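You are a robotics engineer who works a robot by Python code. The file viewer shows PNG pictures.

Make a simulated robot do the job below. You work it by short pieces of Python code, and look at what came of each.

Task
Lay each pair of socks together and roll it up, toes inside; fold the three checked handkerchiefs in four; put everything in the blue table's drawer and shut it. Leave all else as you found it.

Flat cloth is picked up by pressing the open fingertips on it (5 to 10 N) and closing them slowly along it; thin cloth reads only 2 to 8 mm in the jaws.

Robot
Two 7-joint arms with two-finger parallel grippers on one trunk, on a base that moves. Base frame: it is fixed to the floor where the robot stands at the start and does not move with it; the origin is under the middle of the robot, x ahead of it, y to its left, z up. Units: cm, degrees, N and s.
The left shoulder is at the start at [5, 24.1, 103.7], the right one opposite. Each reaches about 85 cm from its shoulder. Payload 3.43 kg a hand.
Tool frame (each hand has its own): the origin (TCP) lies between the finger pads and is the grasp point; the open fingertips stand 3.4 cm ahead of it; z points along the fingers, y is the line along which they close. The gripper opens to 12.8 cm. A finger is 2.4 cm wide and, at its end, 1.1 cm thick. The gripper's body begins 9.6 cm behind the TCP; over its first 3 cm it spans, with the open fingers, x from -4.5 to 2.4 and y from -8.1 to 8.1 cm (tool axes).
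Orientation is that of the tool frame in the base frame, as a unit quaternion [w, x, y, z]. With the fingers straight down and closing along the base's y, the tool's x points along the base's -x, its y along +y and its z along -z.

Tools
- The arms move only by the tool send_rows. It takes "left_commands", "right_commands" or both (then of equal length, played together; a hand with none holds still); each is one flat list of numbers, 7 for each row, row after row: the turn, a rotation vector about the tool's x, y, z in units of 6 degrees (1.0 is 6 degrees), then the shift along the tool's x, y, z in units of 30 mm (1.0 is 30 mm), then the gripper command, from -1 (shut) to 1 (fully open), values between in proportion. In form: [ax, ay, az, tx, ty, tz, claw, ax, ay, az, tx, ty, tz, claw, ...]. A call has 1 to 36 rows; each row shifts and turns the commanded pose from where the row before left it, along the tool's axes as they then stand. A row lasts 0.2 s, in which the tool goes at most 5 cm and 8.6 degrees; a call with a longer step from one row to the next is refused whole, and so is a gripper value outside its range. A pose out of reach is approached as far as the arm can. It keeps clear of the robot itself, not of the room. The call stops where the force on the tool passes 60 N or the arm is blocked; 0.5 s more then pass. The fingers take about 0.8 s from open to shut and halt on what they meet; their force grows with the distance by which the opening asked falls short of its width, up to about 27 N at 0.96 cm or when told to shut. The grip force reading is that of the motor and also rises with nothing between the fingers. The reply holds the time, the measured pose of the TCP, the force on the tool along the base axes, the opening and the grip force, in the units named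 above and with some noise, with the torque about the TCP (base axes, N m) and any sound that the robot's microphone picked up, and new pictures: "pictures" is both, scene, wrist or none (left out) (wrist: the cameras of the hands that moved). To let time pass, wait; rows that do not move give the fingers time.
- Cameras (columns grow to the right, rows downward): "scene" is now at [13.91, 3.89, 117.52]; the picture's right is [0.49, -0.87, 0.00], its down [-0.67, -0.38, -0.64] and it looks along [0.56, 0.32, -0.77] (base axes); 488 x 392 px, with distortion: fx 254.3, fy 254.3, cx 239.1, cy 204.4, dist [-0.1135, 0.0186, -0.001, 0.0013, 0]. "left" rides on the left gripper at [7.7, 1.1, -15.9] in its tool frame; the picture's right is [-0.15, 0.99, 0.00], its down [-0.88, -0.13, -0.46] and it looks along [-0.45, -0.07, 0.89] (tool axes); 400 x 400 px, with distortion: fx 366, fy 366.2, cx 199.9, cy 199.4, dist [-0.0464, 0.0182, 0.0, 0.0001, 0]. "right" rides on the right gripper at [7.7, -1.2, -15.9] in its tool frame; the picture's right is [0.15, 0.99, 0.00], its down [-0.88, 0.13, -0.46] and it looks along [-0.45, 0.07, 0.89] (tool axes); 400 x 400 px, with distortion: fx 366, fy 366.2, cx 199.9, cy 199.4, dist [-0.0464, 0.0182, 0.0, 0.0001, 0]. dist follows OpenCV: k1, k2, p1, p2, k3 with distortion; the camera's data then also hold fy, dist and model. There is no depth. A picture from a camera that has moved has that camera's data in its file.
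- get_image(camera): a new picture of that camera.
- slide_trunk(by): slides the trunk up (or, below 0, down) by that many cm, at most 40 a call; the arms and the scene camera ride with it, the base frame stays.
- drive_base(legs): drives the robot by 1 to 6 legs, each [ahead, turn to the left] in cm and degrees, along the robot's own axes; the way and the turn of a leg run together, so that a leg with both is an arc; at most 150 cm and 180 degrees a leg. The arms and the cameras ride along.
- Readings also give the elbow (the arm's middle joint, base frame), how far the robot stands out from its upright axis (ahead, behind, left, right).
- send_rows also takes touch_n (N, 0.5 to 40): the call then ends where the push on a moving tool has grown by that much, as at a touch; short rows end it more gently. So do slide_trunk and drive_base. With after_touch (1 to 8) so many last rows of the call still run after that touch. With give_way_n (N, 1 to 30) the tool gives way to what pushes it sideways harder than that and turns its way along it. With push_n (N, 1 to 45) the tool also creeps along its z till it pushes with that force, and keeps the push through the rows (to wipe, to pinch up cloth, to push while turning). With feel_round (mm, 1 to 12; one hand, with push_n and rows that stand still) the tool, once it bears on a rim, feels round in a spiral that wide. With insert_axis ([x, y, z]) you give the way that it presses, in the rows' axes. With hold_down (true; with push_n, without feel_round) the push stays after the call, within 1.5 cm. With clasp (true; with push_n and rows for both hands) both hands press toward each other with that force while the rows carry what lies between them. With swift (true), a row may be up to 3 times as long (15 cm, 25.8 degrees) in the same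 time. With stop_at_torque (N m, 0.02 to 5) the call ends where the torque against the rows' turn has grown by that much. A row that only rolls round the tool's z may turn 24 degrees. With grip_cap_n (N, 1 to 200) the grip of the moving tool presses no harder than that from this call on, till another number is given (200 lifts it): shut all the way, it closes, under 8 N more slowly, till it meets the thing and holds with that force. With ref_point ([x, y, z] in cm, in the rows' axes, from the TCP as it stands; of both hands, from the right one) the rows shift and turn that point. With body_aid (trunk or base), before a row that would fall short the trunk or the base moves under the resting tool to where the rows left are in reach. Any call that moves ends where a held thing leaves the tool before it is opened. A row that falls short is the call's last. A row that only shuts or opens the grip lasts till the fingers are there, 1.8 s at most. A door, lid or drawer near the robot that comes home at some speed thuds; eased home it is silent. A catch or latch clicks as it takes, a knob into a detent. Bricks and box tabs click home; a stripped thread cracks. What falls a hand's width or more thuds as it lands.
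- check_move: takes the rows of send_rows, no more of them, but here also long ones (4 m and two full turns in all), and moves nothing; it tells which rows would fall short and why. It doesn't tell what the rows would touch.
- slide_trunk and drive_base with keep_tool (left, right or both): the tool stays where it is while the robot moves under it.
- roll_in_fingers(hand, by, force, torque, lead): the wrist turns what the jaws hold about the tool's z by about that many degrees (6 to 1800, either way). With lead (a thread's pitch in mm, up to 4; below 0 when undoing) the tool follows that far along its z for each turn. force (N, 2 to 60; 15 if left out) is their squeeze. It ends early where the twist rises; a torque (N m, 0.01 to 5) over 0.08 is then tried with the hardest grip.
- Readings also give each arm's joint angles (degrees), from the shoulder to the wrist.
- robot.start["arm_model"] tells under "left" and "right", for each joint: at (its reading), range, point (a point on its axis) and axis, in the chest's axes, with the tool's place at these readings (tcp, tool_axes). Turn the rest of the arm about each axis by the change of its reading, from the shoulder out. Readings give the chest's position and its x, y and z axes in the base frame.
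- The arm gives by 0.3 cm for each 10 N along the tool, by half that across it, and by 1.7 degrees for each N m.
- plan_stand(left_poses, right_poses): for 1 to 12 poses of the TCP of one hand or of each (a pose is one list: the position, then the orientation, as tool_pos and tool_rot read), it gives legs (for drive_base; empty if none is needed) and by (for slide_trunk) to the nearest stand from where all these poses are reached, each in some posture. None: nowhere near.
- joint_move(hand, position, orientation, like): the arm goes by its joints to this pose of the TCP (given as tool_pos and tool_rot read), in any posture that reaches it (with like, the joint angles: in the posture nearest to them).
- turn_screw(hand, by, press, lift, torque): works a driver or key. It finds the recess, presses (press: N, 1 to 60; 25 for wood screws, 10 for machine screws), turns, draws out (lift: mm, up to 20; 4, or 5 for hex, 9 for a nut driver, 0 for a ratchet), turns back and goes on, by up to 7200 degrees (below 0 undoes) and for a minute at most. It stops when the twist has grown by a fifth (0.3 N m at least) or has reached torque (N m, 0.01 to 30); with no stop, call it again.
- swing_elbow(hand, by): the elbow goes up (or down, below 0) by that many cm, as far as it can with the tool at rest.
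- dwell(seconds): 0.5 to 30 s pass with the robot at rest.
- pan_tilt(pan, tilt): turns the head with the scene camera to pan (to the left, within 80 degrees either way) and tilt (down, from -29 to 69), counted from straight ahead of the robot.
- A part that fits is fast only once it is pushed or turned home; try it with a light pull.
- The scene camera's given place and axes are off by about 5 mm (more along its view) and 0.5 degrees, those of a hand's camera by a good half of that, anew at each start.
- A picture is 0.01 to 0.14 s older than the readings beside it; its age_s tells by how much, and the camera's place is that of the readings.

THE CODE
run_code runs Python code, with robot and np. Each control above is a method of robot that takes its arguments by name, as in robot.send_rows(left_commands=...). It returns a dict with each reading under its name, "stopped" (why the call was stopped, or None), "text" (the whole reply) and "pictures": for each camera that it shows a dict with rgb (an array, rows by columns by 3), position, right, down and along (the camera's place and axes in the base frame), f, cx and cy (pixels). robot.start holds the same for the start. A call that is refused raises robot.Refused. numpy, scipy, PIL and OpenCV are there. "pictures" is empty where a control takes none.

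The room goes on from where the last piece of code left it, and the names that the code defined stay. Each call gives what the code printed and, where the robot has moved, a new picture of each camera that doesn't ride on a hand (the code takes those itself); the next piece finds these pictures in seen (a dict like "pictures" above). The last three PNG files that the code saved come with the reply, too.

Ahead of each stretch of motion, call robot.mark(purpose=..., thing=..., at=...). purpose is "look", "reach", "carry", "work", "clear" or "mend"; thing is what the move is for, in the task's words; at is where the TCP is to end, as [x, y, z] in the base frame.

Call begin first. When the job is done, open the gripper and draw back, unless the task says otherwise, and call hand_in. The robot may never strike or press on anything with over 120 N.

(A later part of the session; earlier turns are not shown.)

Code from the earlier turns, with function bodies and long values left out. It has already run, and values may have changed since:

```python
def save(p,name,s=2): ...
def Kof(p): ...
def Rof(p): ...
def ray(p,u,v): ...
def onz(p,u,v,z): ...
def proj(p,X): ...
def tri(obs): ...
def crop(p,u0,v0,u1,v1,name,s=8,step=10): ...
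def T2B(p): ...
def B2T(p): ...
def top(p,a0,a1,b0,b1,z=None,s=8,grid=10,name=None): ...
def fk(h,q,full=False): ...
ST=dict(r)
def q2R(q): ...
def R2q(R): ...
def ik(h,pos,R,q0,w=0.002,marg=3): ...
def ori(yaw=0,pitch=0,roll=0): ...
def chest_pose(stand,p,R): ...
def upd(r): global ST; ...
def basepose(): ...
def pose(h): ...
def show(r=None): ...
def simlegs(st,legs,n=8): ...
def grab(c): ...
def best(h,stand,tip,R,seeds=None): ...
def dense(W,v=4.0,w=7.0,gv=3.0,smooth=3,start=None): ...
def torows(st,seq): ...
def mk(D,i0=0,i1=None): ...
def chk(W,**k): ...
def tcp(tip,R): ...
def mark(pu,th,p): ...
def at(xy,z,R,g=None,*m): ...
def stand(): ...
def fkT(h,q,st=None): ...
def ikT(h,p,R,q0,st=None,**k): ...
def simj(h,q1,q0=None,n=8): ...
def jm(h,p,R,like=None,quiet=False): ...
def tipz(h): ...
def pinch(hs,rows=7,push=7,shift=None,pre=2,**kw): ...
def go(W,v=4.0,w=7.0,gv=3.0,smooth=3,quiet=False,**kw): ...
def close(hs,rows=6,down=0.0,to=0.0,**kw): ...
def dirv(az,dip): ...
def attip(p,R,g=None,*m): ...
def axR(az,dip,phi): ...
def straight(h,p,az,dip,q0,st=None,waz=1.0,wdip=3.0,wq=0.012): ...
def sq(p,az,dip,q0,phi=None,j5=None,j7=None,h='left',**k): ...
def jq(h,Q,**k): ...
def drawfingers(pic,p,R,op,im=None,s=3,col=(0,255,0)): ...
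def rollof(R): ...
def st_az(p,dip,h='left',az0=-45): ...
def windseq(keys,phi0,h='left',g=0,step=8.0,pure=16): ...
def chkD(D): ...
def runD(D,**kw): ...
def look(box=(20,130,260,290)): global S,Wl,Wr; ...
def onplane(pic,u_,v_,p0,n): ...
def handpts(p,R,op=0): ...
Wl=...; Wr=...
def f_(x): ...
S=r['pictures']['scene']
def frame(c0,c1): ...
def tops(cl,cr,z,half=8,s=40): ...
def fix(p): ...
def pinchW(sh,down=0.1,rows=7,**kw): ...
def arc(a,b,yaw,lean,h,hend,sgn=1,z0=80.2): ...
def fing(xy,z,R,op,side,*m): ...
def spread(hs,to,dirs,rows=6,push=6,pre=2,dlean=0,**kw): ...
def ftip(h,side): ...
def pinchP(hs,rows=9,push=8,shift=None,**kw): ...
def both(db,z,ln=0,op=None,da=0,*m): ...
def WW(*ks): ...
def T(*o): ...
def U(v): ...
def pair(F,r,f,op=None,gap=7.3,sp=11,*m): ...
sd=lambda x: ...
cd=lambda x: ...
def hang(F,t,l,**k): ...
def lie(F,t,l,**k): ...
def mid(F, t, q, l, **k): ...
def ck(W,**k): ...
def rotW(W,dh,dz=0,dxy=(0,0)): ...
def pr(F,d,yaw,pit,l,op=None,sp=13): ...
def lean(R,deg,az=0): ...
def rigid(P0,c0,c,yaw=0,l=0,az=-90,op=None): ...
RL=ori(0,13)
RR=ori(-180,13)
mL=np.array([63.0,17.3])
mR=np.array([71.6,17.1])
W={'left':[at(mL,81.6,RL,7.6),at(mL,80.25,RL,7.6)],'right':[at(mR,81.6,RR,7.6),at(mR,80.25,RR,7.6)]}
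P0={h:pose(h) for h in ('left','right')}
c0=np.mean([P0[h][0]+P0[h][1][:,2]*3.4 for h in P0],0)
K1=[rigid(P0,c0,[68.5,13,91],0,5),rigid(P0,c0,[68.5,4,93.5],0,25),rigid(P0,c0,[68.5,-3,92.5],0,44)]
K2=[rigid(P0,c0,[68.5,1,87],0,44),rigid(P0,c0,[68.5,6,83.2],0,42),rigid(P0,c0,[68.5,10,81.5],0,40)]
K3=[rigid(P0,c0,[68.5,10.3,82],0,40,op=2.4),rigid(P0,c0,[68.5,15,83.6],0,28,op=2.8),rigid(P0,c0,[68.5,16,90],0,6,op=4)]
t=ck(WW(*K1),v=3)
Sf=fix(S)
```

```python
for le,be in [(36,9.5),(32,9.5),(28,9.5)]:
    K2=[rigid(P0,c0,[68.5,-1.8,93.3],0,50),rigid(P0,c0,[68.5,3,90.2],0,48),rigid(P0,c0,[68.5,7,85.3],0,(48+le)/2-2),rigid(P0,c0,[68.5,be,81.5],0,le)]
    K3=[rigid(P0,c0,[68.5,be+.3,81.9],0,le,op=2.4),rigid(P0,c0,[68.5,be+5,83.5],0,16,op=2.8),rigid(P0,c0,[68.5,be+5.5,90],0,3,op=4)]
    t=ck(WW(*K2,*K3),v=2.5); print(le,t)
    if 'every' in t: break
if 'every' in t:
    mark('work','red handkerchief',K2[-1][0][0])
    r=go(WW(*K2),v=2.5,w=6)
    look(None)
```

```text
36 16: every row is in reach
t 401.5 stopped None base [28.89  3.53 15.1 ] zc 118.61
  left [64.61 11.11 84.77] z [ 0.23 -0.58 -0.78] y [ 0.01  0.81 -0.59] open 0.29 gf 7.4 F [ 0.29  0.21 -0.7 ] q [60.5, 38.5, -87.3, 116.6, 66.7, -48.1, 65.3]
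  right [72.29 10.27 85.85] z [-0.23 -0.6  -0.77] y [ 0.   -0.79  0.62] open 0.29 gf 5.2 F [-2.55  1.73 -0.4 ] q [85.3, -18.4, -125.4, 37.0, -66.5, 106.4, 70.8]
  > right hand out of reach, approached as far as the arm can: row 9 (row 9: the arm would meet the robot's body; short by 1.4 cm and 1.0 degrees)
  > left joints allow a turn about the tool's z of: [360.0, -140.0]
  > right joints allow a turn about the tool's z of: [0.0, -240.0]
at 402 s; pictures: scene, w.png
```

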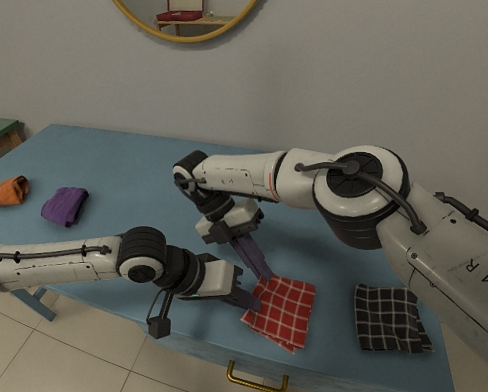

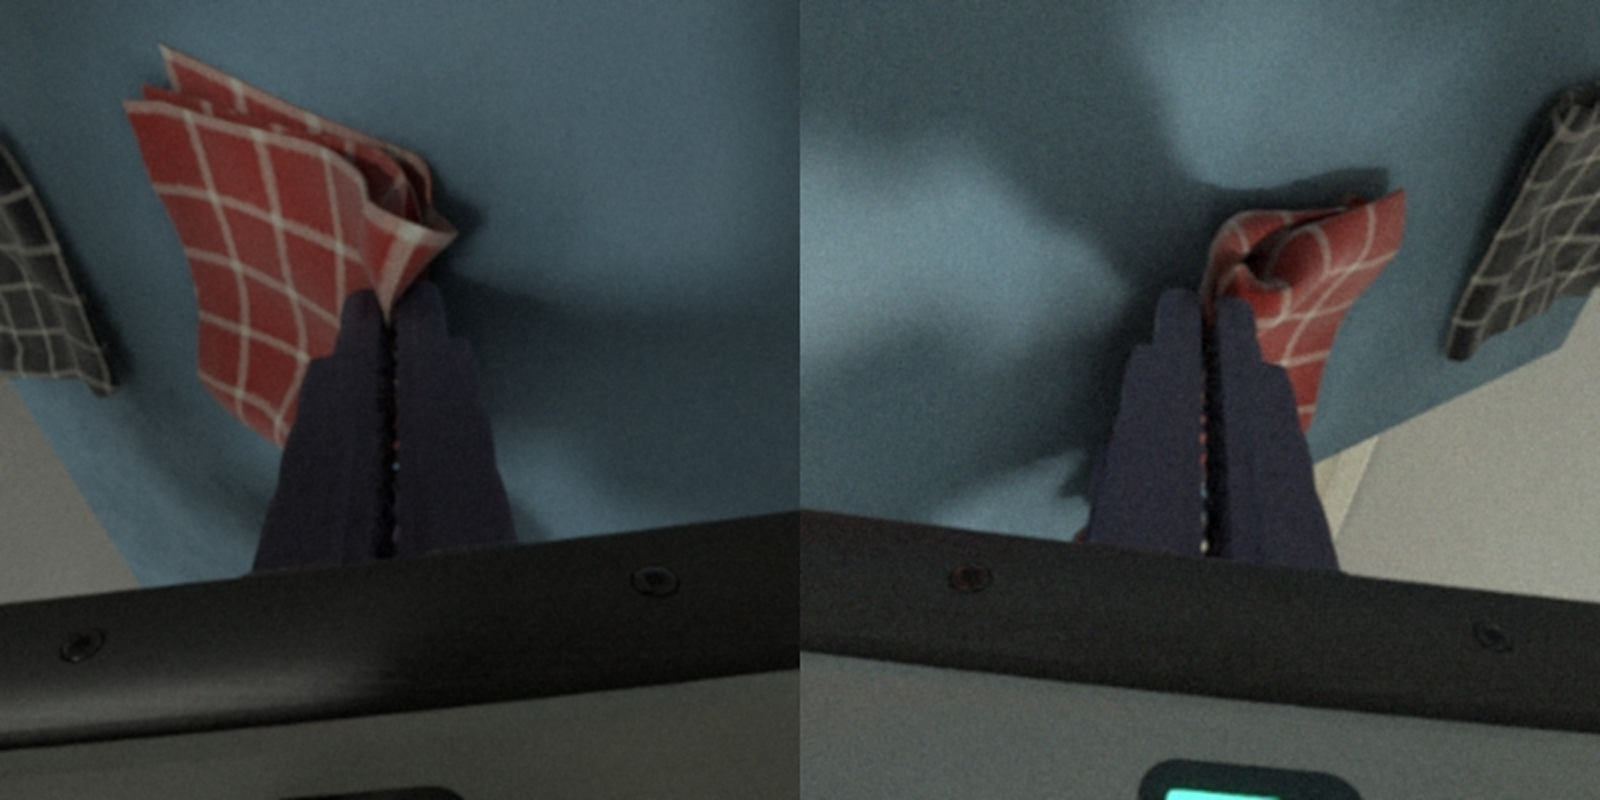

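```python
K3=[rigid(P0,c0,[68.5,10.3,81.5],0,29),rigid(P0,c0,[68.5,10.6,81.8],0,28,op=2.4),rigid(P0,c0,[68.5,15.2,83.2],0,12,op=2.8)]
W=WW(*K3)
W['left']+=[at([64,20],88,ori(0,13),4),at([70,34],93,ori(-15,15),5)]
W['right']+=[at([73,14],88,ori(-175,8),4),at([80,-2],95,ori(-150,-10),5)]
t=ck(W,v=3,w=7,gv=1.0); print(t)
if 'every' in t:
    mark('clear','red handkerchief',W['left'][-1][0])
    r=go(W,v=3,w=7,gv=1.0)
    look(None)
    top(fix(S),52,125,-30,45,z=80.5,s=14,grid=5,name='t.png')
    crop(S,255,140,340,215,'c.png',s=14,step=10)
```

```text
17: every row is in reach
t 405.5 stopped None base [28.9   3.54 15.1 ] zc 118.63
  left [70.12 34.1  96.48] z [ 0.25 -0.07 -0.97] y [ 0.26  0.97 -0.  ] open 5.02 gf 0.0 F [-0.68 -0.38 -0.9 ] q [86.5, 51.6, -84.5, 111.6, 81.6, -80.3, 30.5]
  right [80.38 -1.86 98.51] z [ 0.15  0.09 -0.98] y [ 0.5  -0.86 -0.  ] open 4.99 gf 0.2 F [-0.53  1.7   1.4 ] q [112.1, 42.5, -112.3, 106.1, -83.6, 71.9, 45.9]
  > left joints allow a turn about the tool's z of: [200.0, -140.0]
  > right joints allow a turn about the tool's z of: [130.0, -210.0]
at 406 s; pictures: scene, w.png, t.png, c.png
```

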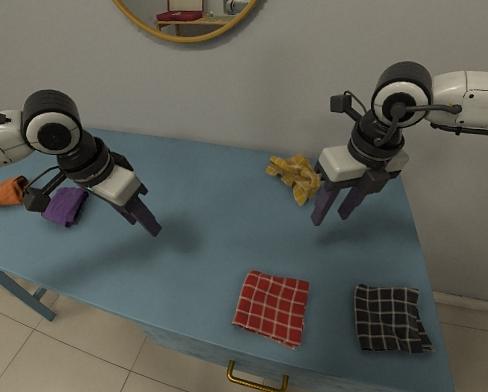

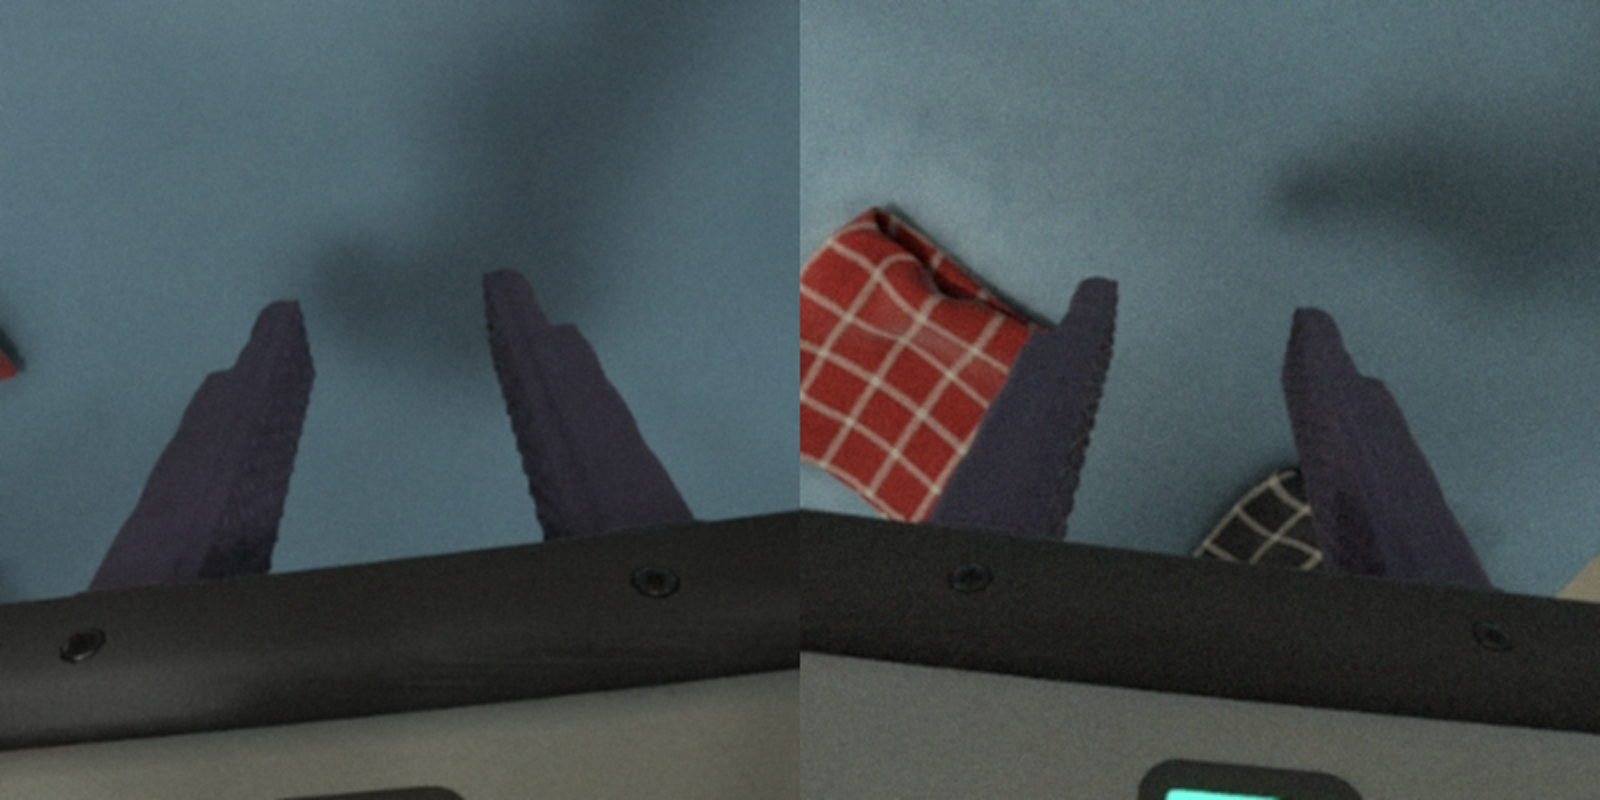

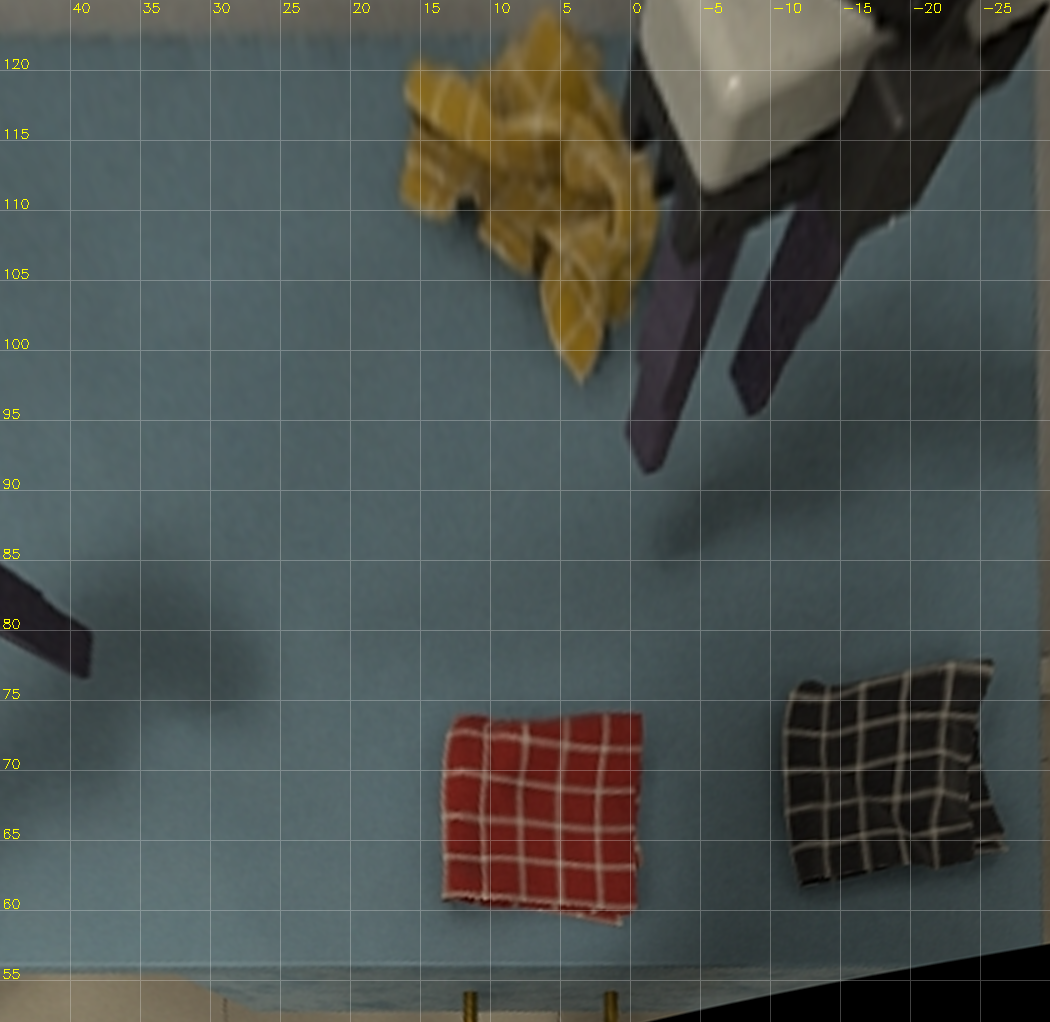

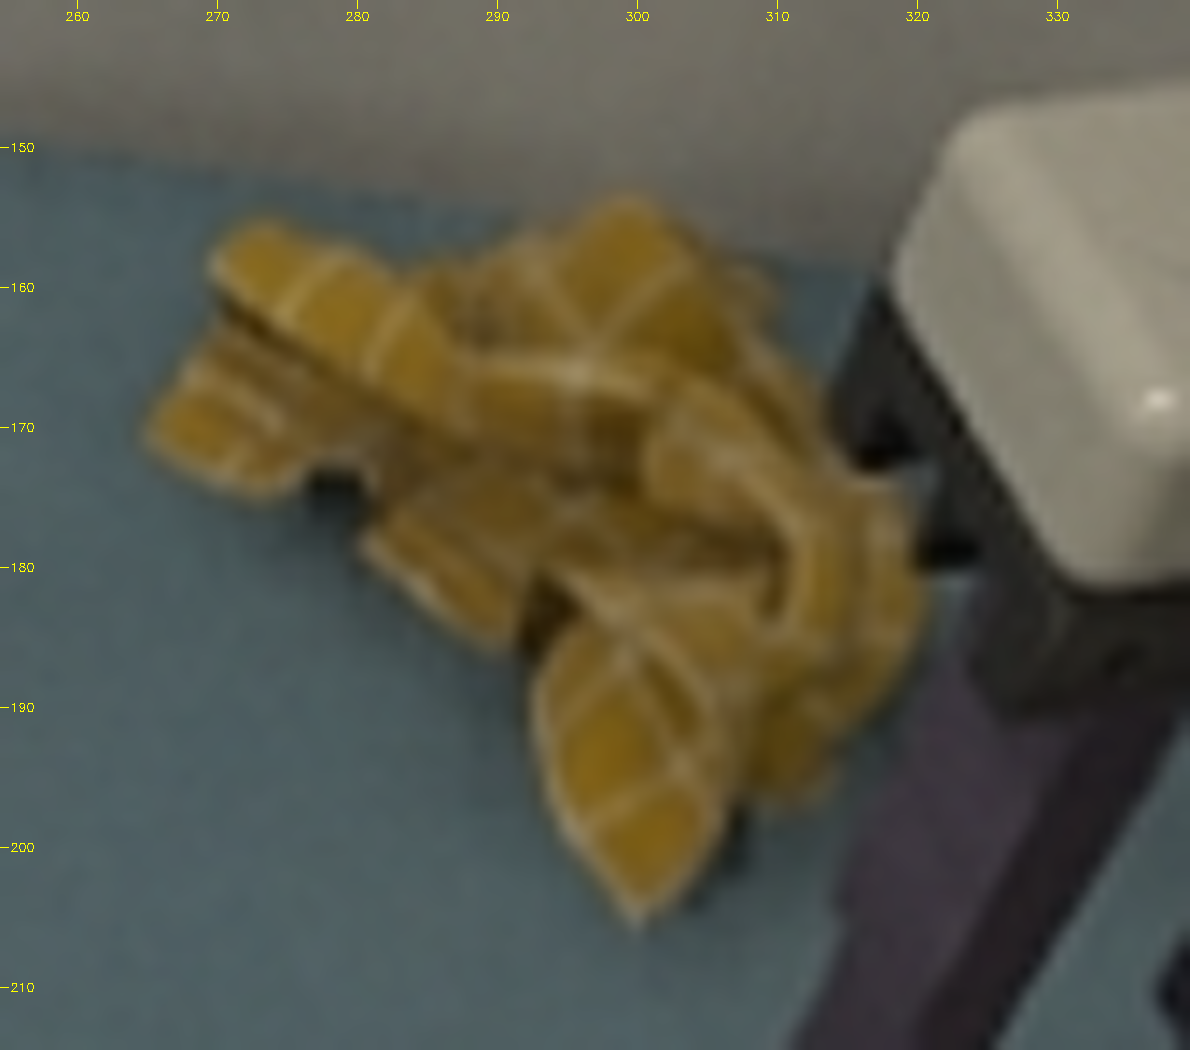

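```python
print(ST['stands out'])
RY=ori(-175,-32)
W={'right':[at([90,1.5],92,ori(-165,-24),5),at([97,3.3],85.5,RY,5)]}
t=ck({'right':W['right']+[at([100,3.5],80.2,RY,5)]},v=3.5); print(t)
if 'every' in t:
    mark('reach','yellow handkerchief',W['right'][-1][0])
    r=go(W,v=3.5)
    S0y=S
    look(None)
    save(Wr['rgb'],'r.png',3)
    top(Wr,92,116,-8,18,z=80.6,s=40,grid=2,name='t.png')
```

```text
[55.0, 28.0, 53.0, 51.0]
10: every row is in reach
t 407.6 stopped None base [28.9   3.54 15.1 ] zc 118.62
  left [70.1  34.06 96.46] z [ 0.25 -0.07 -0.97] y [ 0.26  0.97 -0.  ] open 5.02 gf 0.1 F [-1.65 -0.12 -0.6 ] q [86.5, 51.5, -84.5, 111.7, 81.6, -80.4, 30.6]
  right [96.01  3.23 88.94] z [ 0.53  0.04 -0.85] y [ 0.08 -1.   -0.  ] open 4.99 gf 0.0 F [-0.57  2.15  1.2 ] q [96.3, 24.8, -118.4, 80.1, -114.2, 54.8, 79.6]
  > right joints allow a turn about the tool's z of: [100.0, -250.0]
at 408 s; pictures: scene, w.png, r.png, t.png
```

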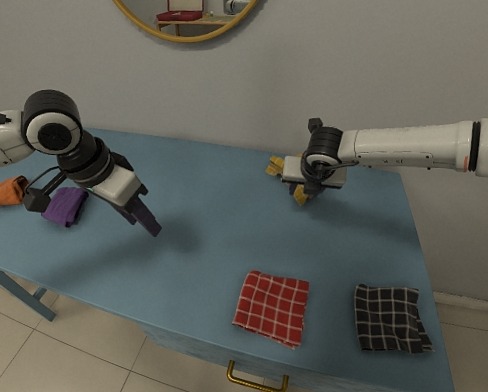

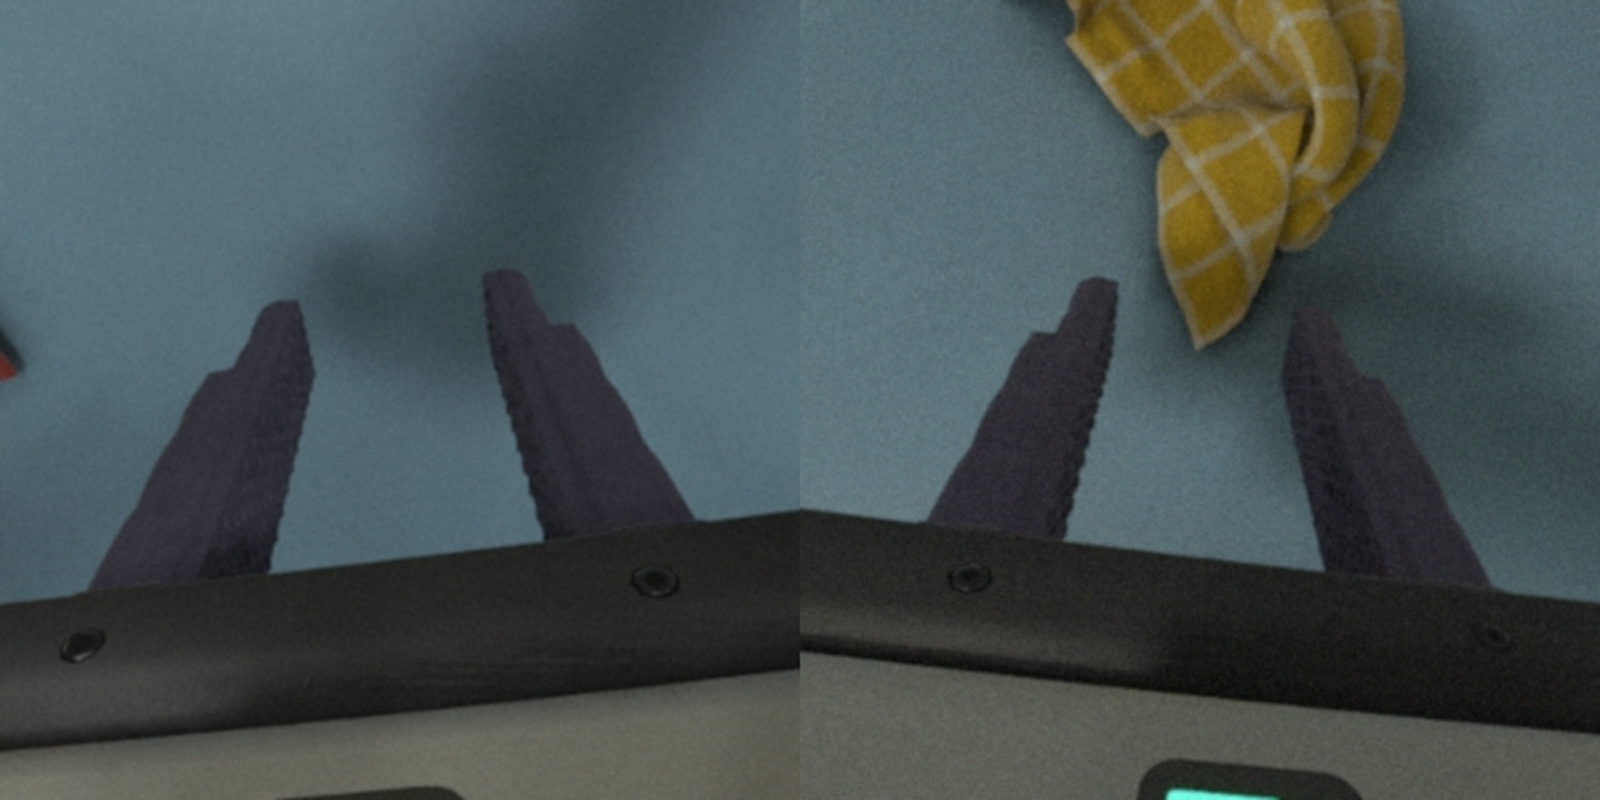

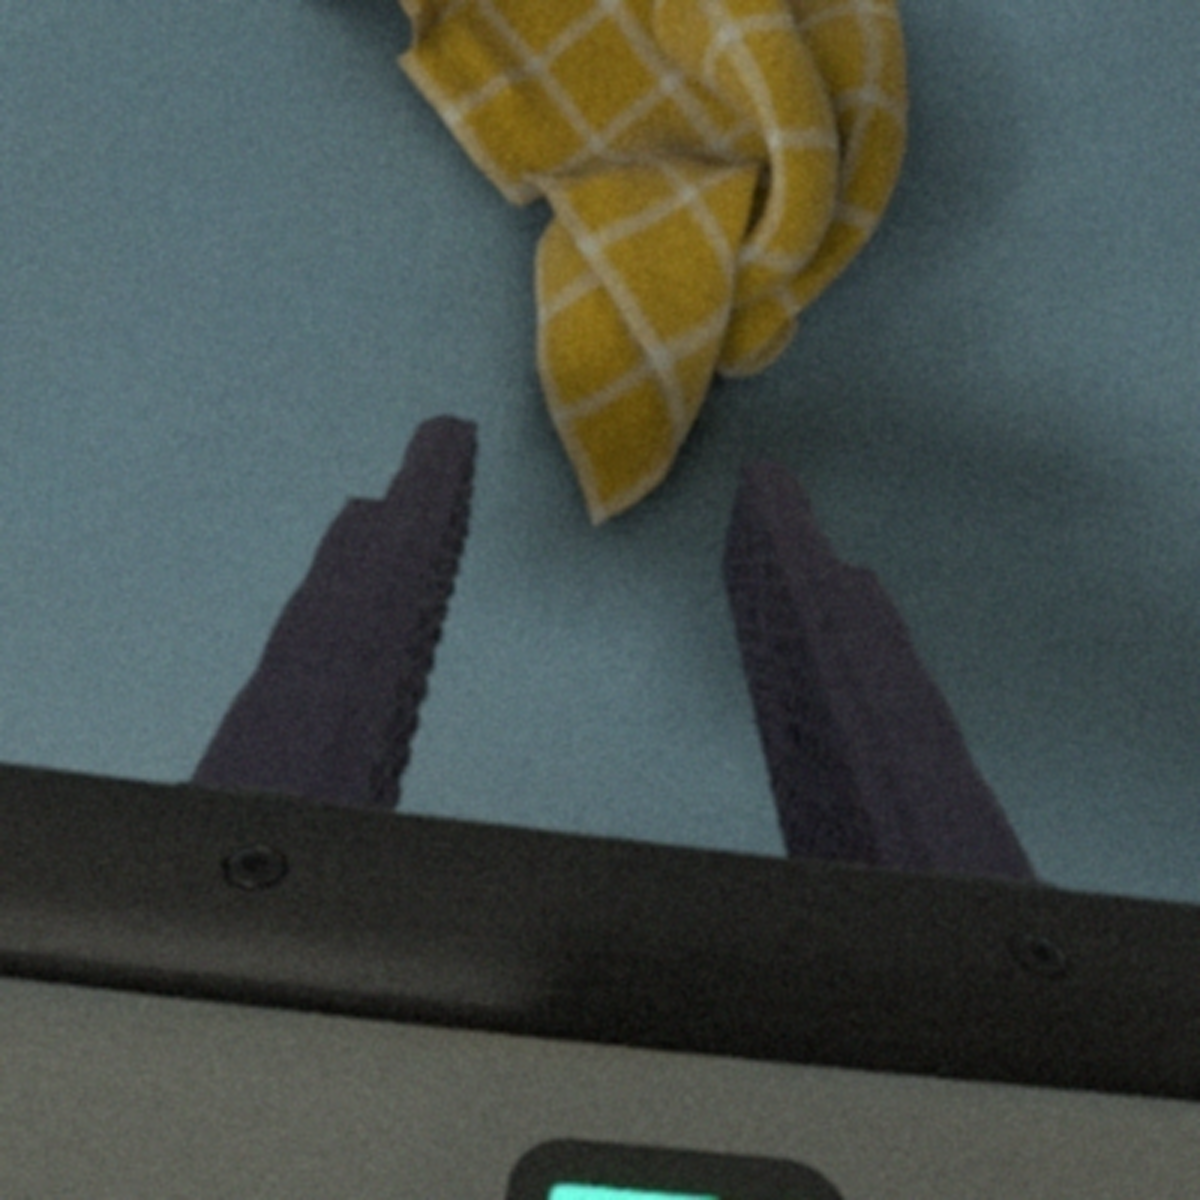

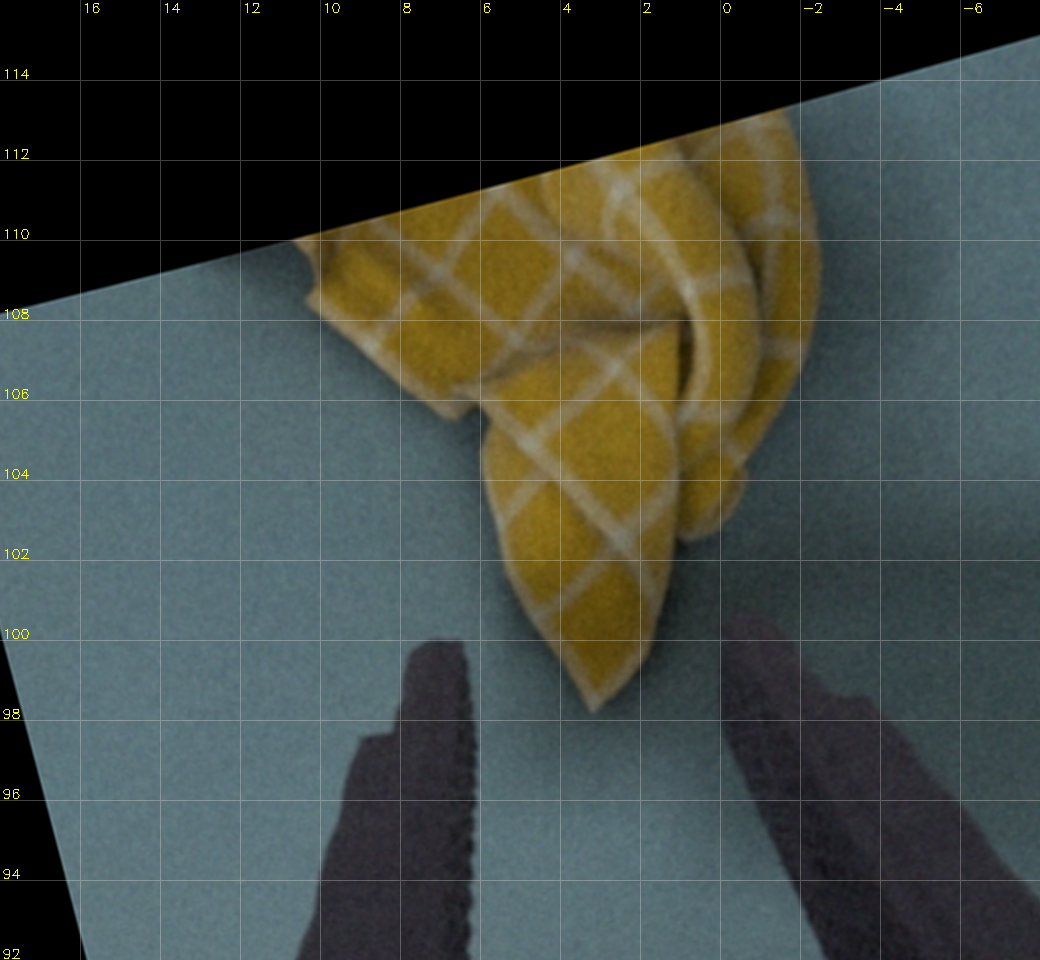

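```python
for pt in [-20,-24,-28]:
    RY=ori(-178,pt); pY=np.array([99.6,3.25])
    W={'right':[at(pY+[-0.3,0],82.5,RY,4.8),at(pY,80.15,RY,4.8)]}
    t=ck(W,v=2); print(pt,t)
    if 'every' in t: break
mark('reach','yellow handkerchief',W['right'][-1][0])
r=go(W,v=2,smooth=2,quiet=True)
r=pinchP(['right'],rows=6,push=5,shift={'right':[0,0.65]})
r=go({'right':[at(pY+[0,0.6],80.4,RY,None,1),at(pY+[-2,0.6],86,RY)]},v=2.5,smooth=2)
look(None)
save(Wr['rgb'],'r.png',2)
```

```text
-20 6: every row is in reach
t 411.3 stopped None base [28.89  3.53 15.1 ] zc 118.62
  left [70.05 34.05 96.48] z [ 0.25 -0.07 -0.97] y [ 0.26  0.97 -0.  ] open 5.02 gf 0.0 F [-1.62 -0.02 -0.5 ] q [86.5, 51.5, -84.5, 111.7, 81.6, -80.4, 30.6]
  right [99.52  3.83 83.6 ] z [ 0.34  0.01 -0.94] y [ 0.04 -1.    0.  ] open 0.2 gf 11.5 F [-0.85 -1.92  5.7 ] q [85.3, 13.0, -111.9, 46.4, -93.8, 57.1, 52.3]
  > right joints allow a turn about the tool's z of: [120.0, -220.0]
t 412.8 stopped None base [28.9   3.54 15.1 ] zc 118.62
  left [70.09 34.06 96.46] z [ 0.25 -0.07 -0.97] y [ 0.26  0.97 -0.  ] open 5.02 gf 0.1 F [-1.43 -0.09 -0.3 ] q [86.5, 51.5, -84.5, 111.7, 81.6, -80.4, 30.6]
  right [97.37  3.94 89.35] z [ 0.34  0.01 -0.94] y [ 0.04 -1.   -0.  ] open 0.2 gf 11.5 F [-0.96  2.51 -0.9 ] q [93.2, 18.6, -111.7, 60.8, -94.7, 62.3, 59.2]
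  > right joints allow a turn about the tool's z of: [110.0, -230.0]
at 413 s; pictures: scene, w.png, r.png
```

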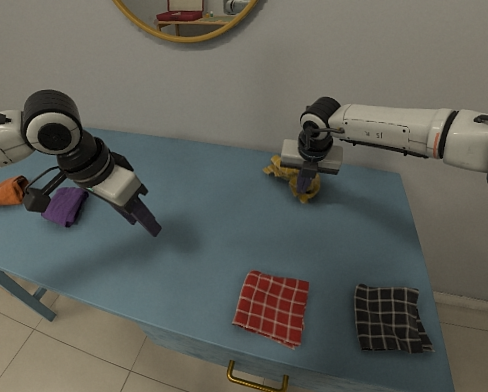

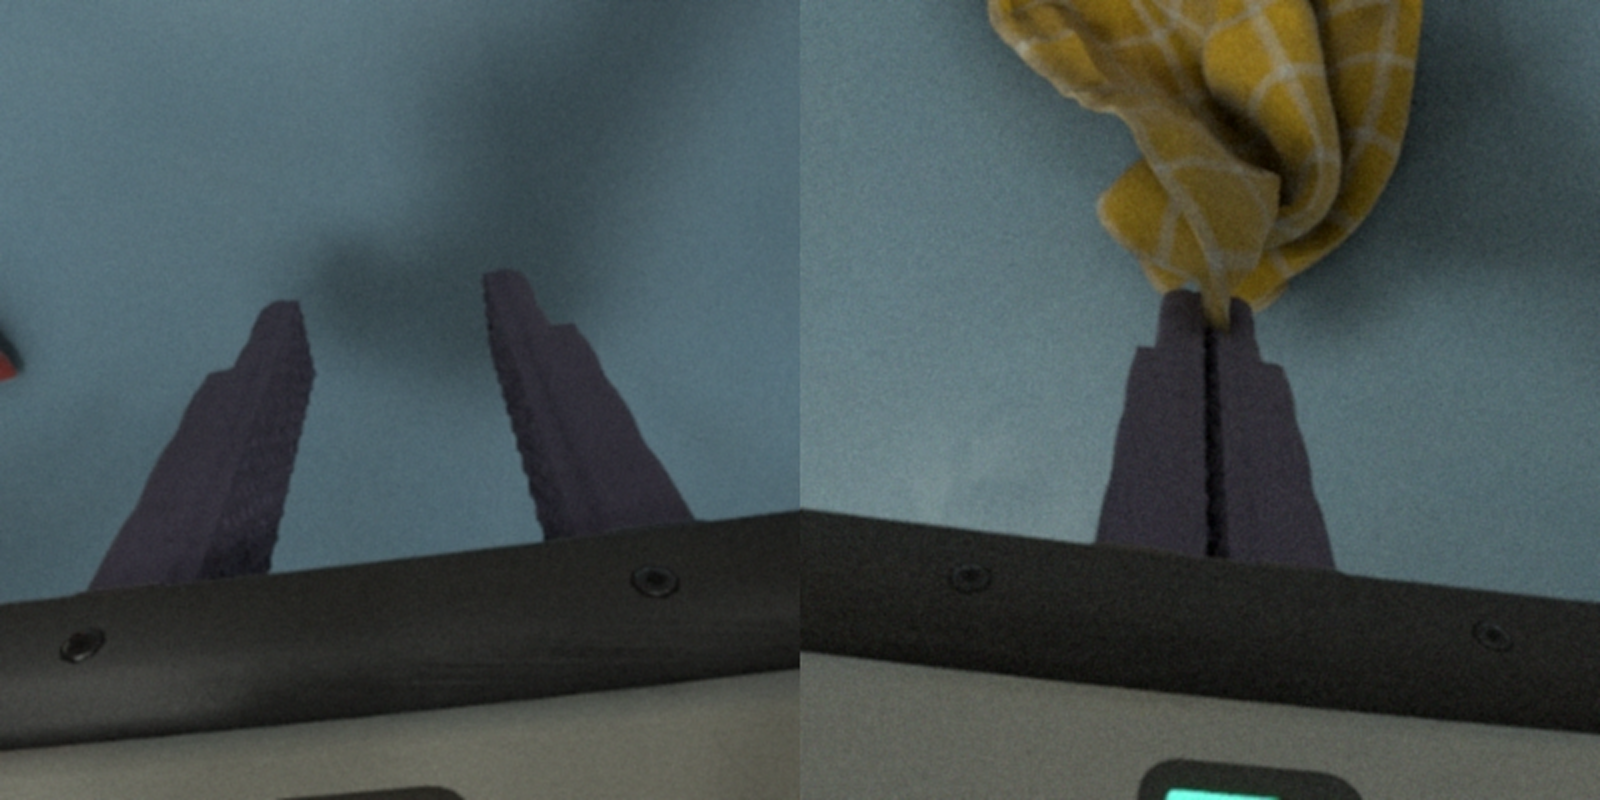

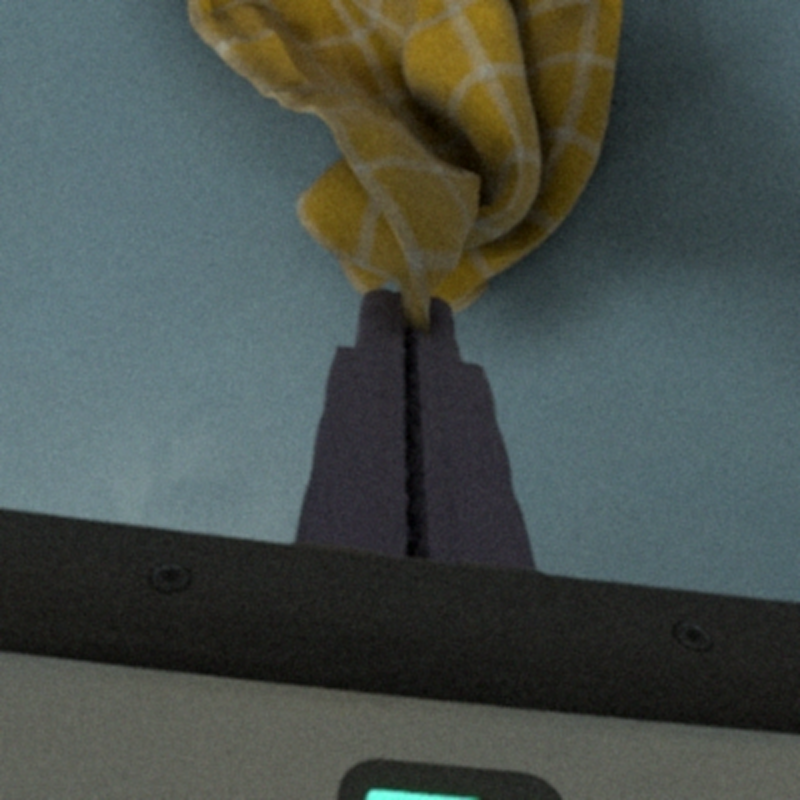

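```python
RH=ori(-155,-50)
W={'right':[at([94,5],105,ori(-168,-36)),at([82,12],123,RH)]}
t=ck(W,v=4); print(t)
if 'every' in t:
    mark('carry','yellow handkerchief',W['right'][-1][0])
    r=go(W,v=4,smooth=4)
    r=upd(robot.dwell(seconds=1.0))
    look(None)
    crop(S,200,20,340,260,'c.png',s=6,step=10)
```

```text
13: every row is in reach
t 416.1 stopped None base [28.9   3.54 15.1 ] zc 118.65
  left [70.1  34.06 96.46] z [ 0.25 -0.07 -0.97] y [ 0.26  0.97 -0.  ] open 5.02 gf 0.1 F [-1.32  0.19 -0.4 ] q [86.5, 51.5, -84.6, 111.7, 81.5, -80.3, 30.6]
  right [ 80.21  11.11 125.95] z [ 0.7   0.32 -0.64] y [ 0.42 -0.91 -0.  ] open 0.2 gf 11.8 F [-0.12  2.19  0.5 ] q [132.9, 29.1, -95.8, 106.6, -96.6, 75.8, 71.8]
  > right joints allow a turn about the tool's z of: [100.0, -240.0]
at 417 s; pictures: scene, w.png, c.png
```

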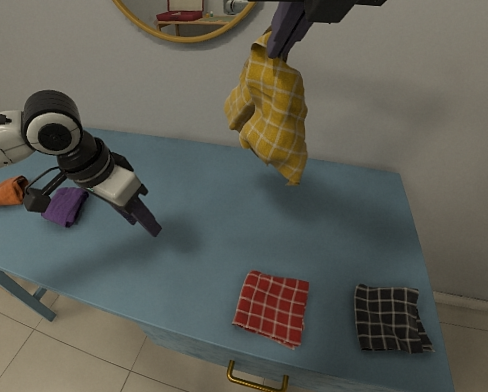

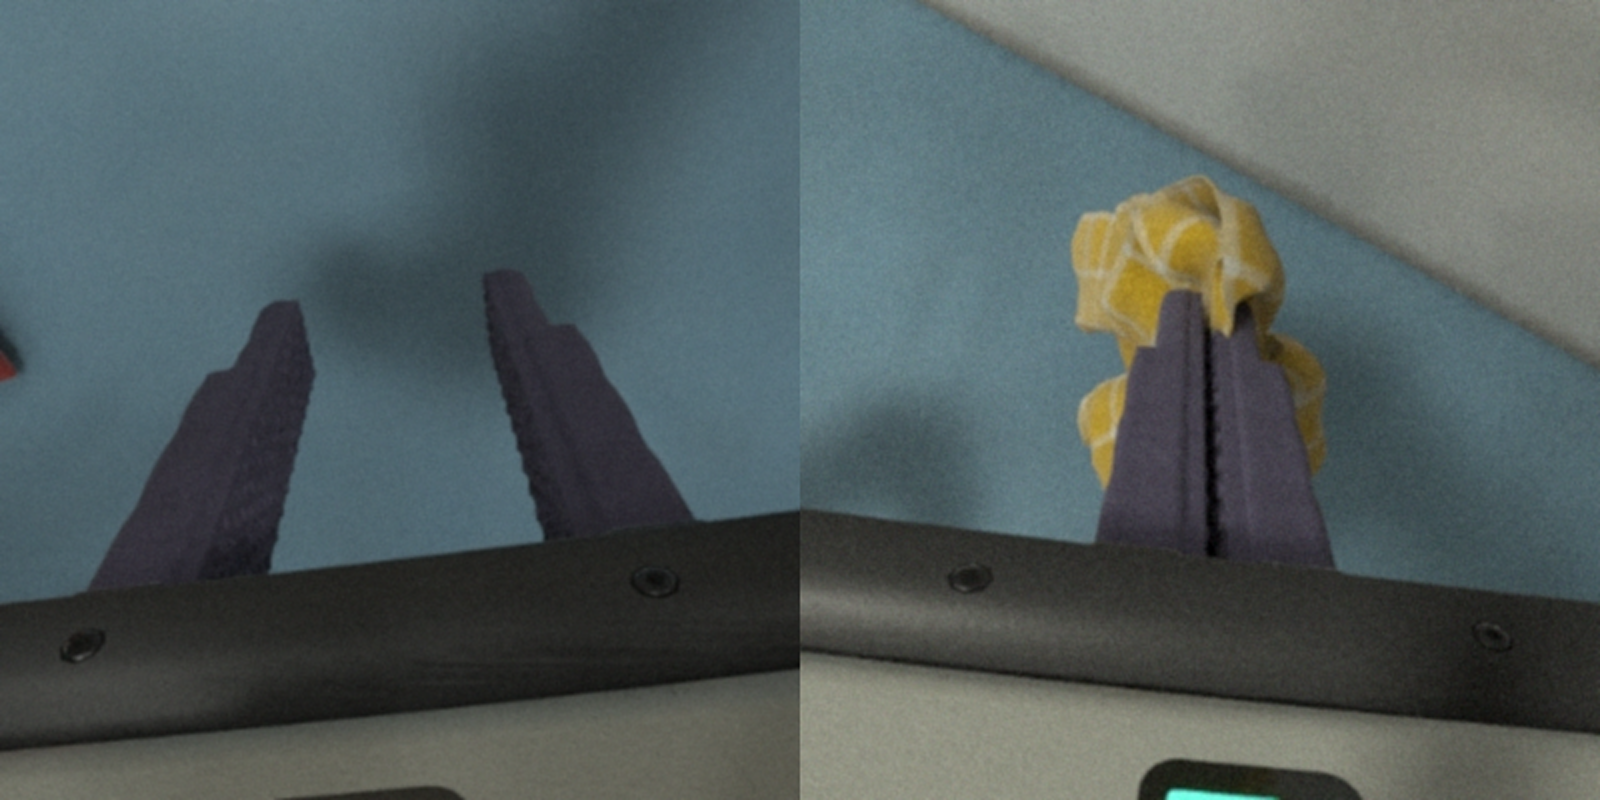

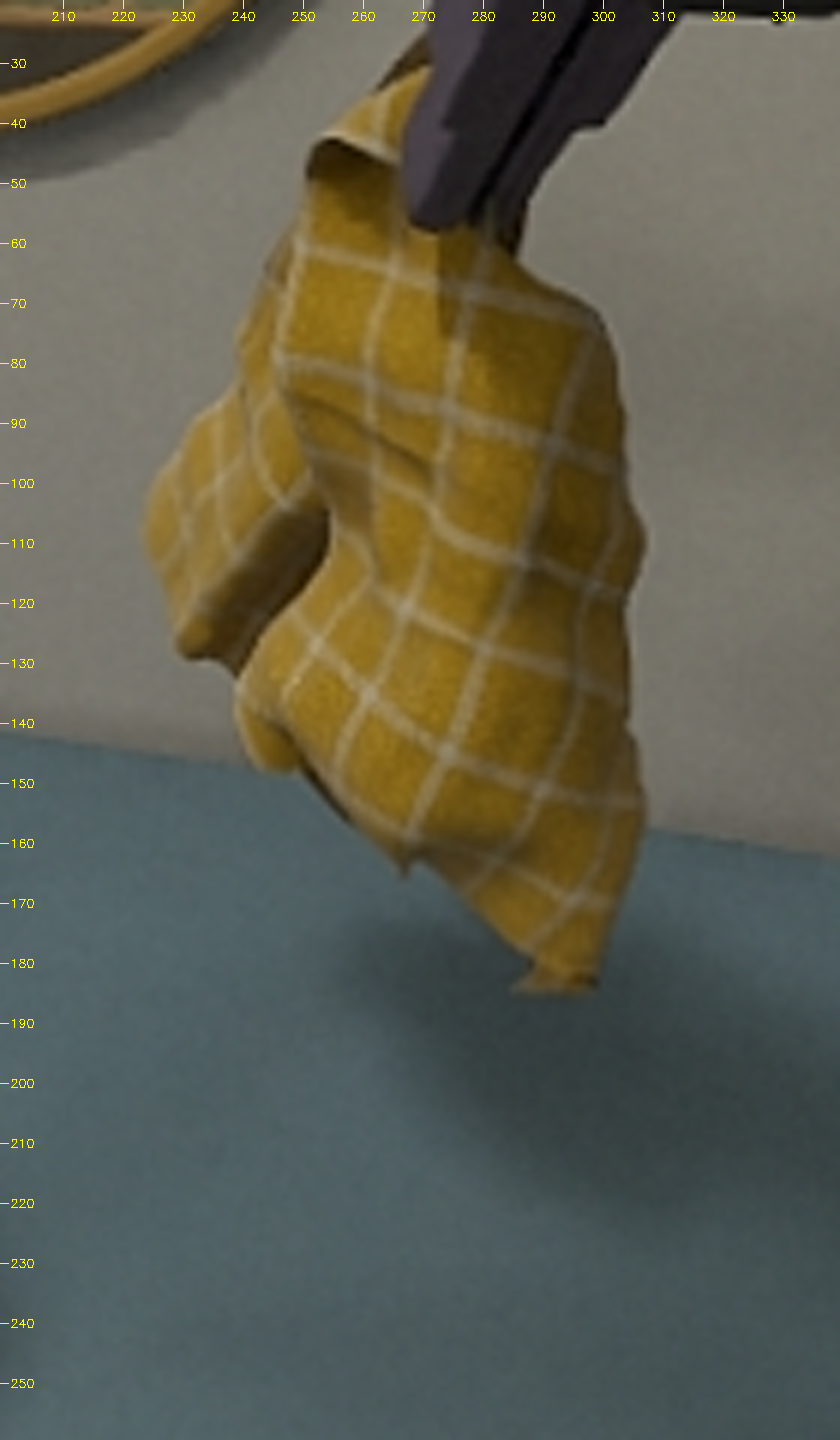

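```python
bp=basepose(); tgt=np.array([28.5,53.0]); d=tgt-bp[:2]; hd=np.degrees(np.arctan2(d[1],d[0]))
legs=[[0,float(hd-bp[2])],[float(np.linalg.norm(d)),0],[0,float(-17-hd)]]
print(legs)
mark('carry','yellow handkerchief',[78,32,126])
r=upd(robot.drive_base(legs=legs)); show(r)
look(None)
crop(S,200,20,340,260,'c.png',s=6,step=10)
top(fix(S),52,125,-30,100,z=80.3,s=9,grid=10,name='t.png')
```

```text
[[0, 75.3606401121462], [49.46252989216303, 0], [0, -107.4606401121462]]
t 428.0 stopped None base [ 28.63  53.86 -18.1 ] zc 118.65
  left [80.23 56.84 96.43] z [ 0.17 -0.19 -0.97] y [ 0.74  0.67 -0.  ] open 5.02 gf 0.0 F [-0.06  1.52  0.6 ] q [86.4, 51.4, -84.5, 111.7, 81.5, -80.4, 30.7]
  right [ 76.3   32.07 125.98] z [ 0.76 -0.11 -0.65] y [-0.15 -0.99 -0.  ] open 0.2 gf 11.5 F [ 0.19  2.18 -0.4 ] q [132.8, 29.1, -95.7, 106.4, -96.5, 75.9, 71.6]
at 430 s; pictures: scene, w.png, c.png, t.png
```

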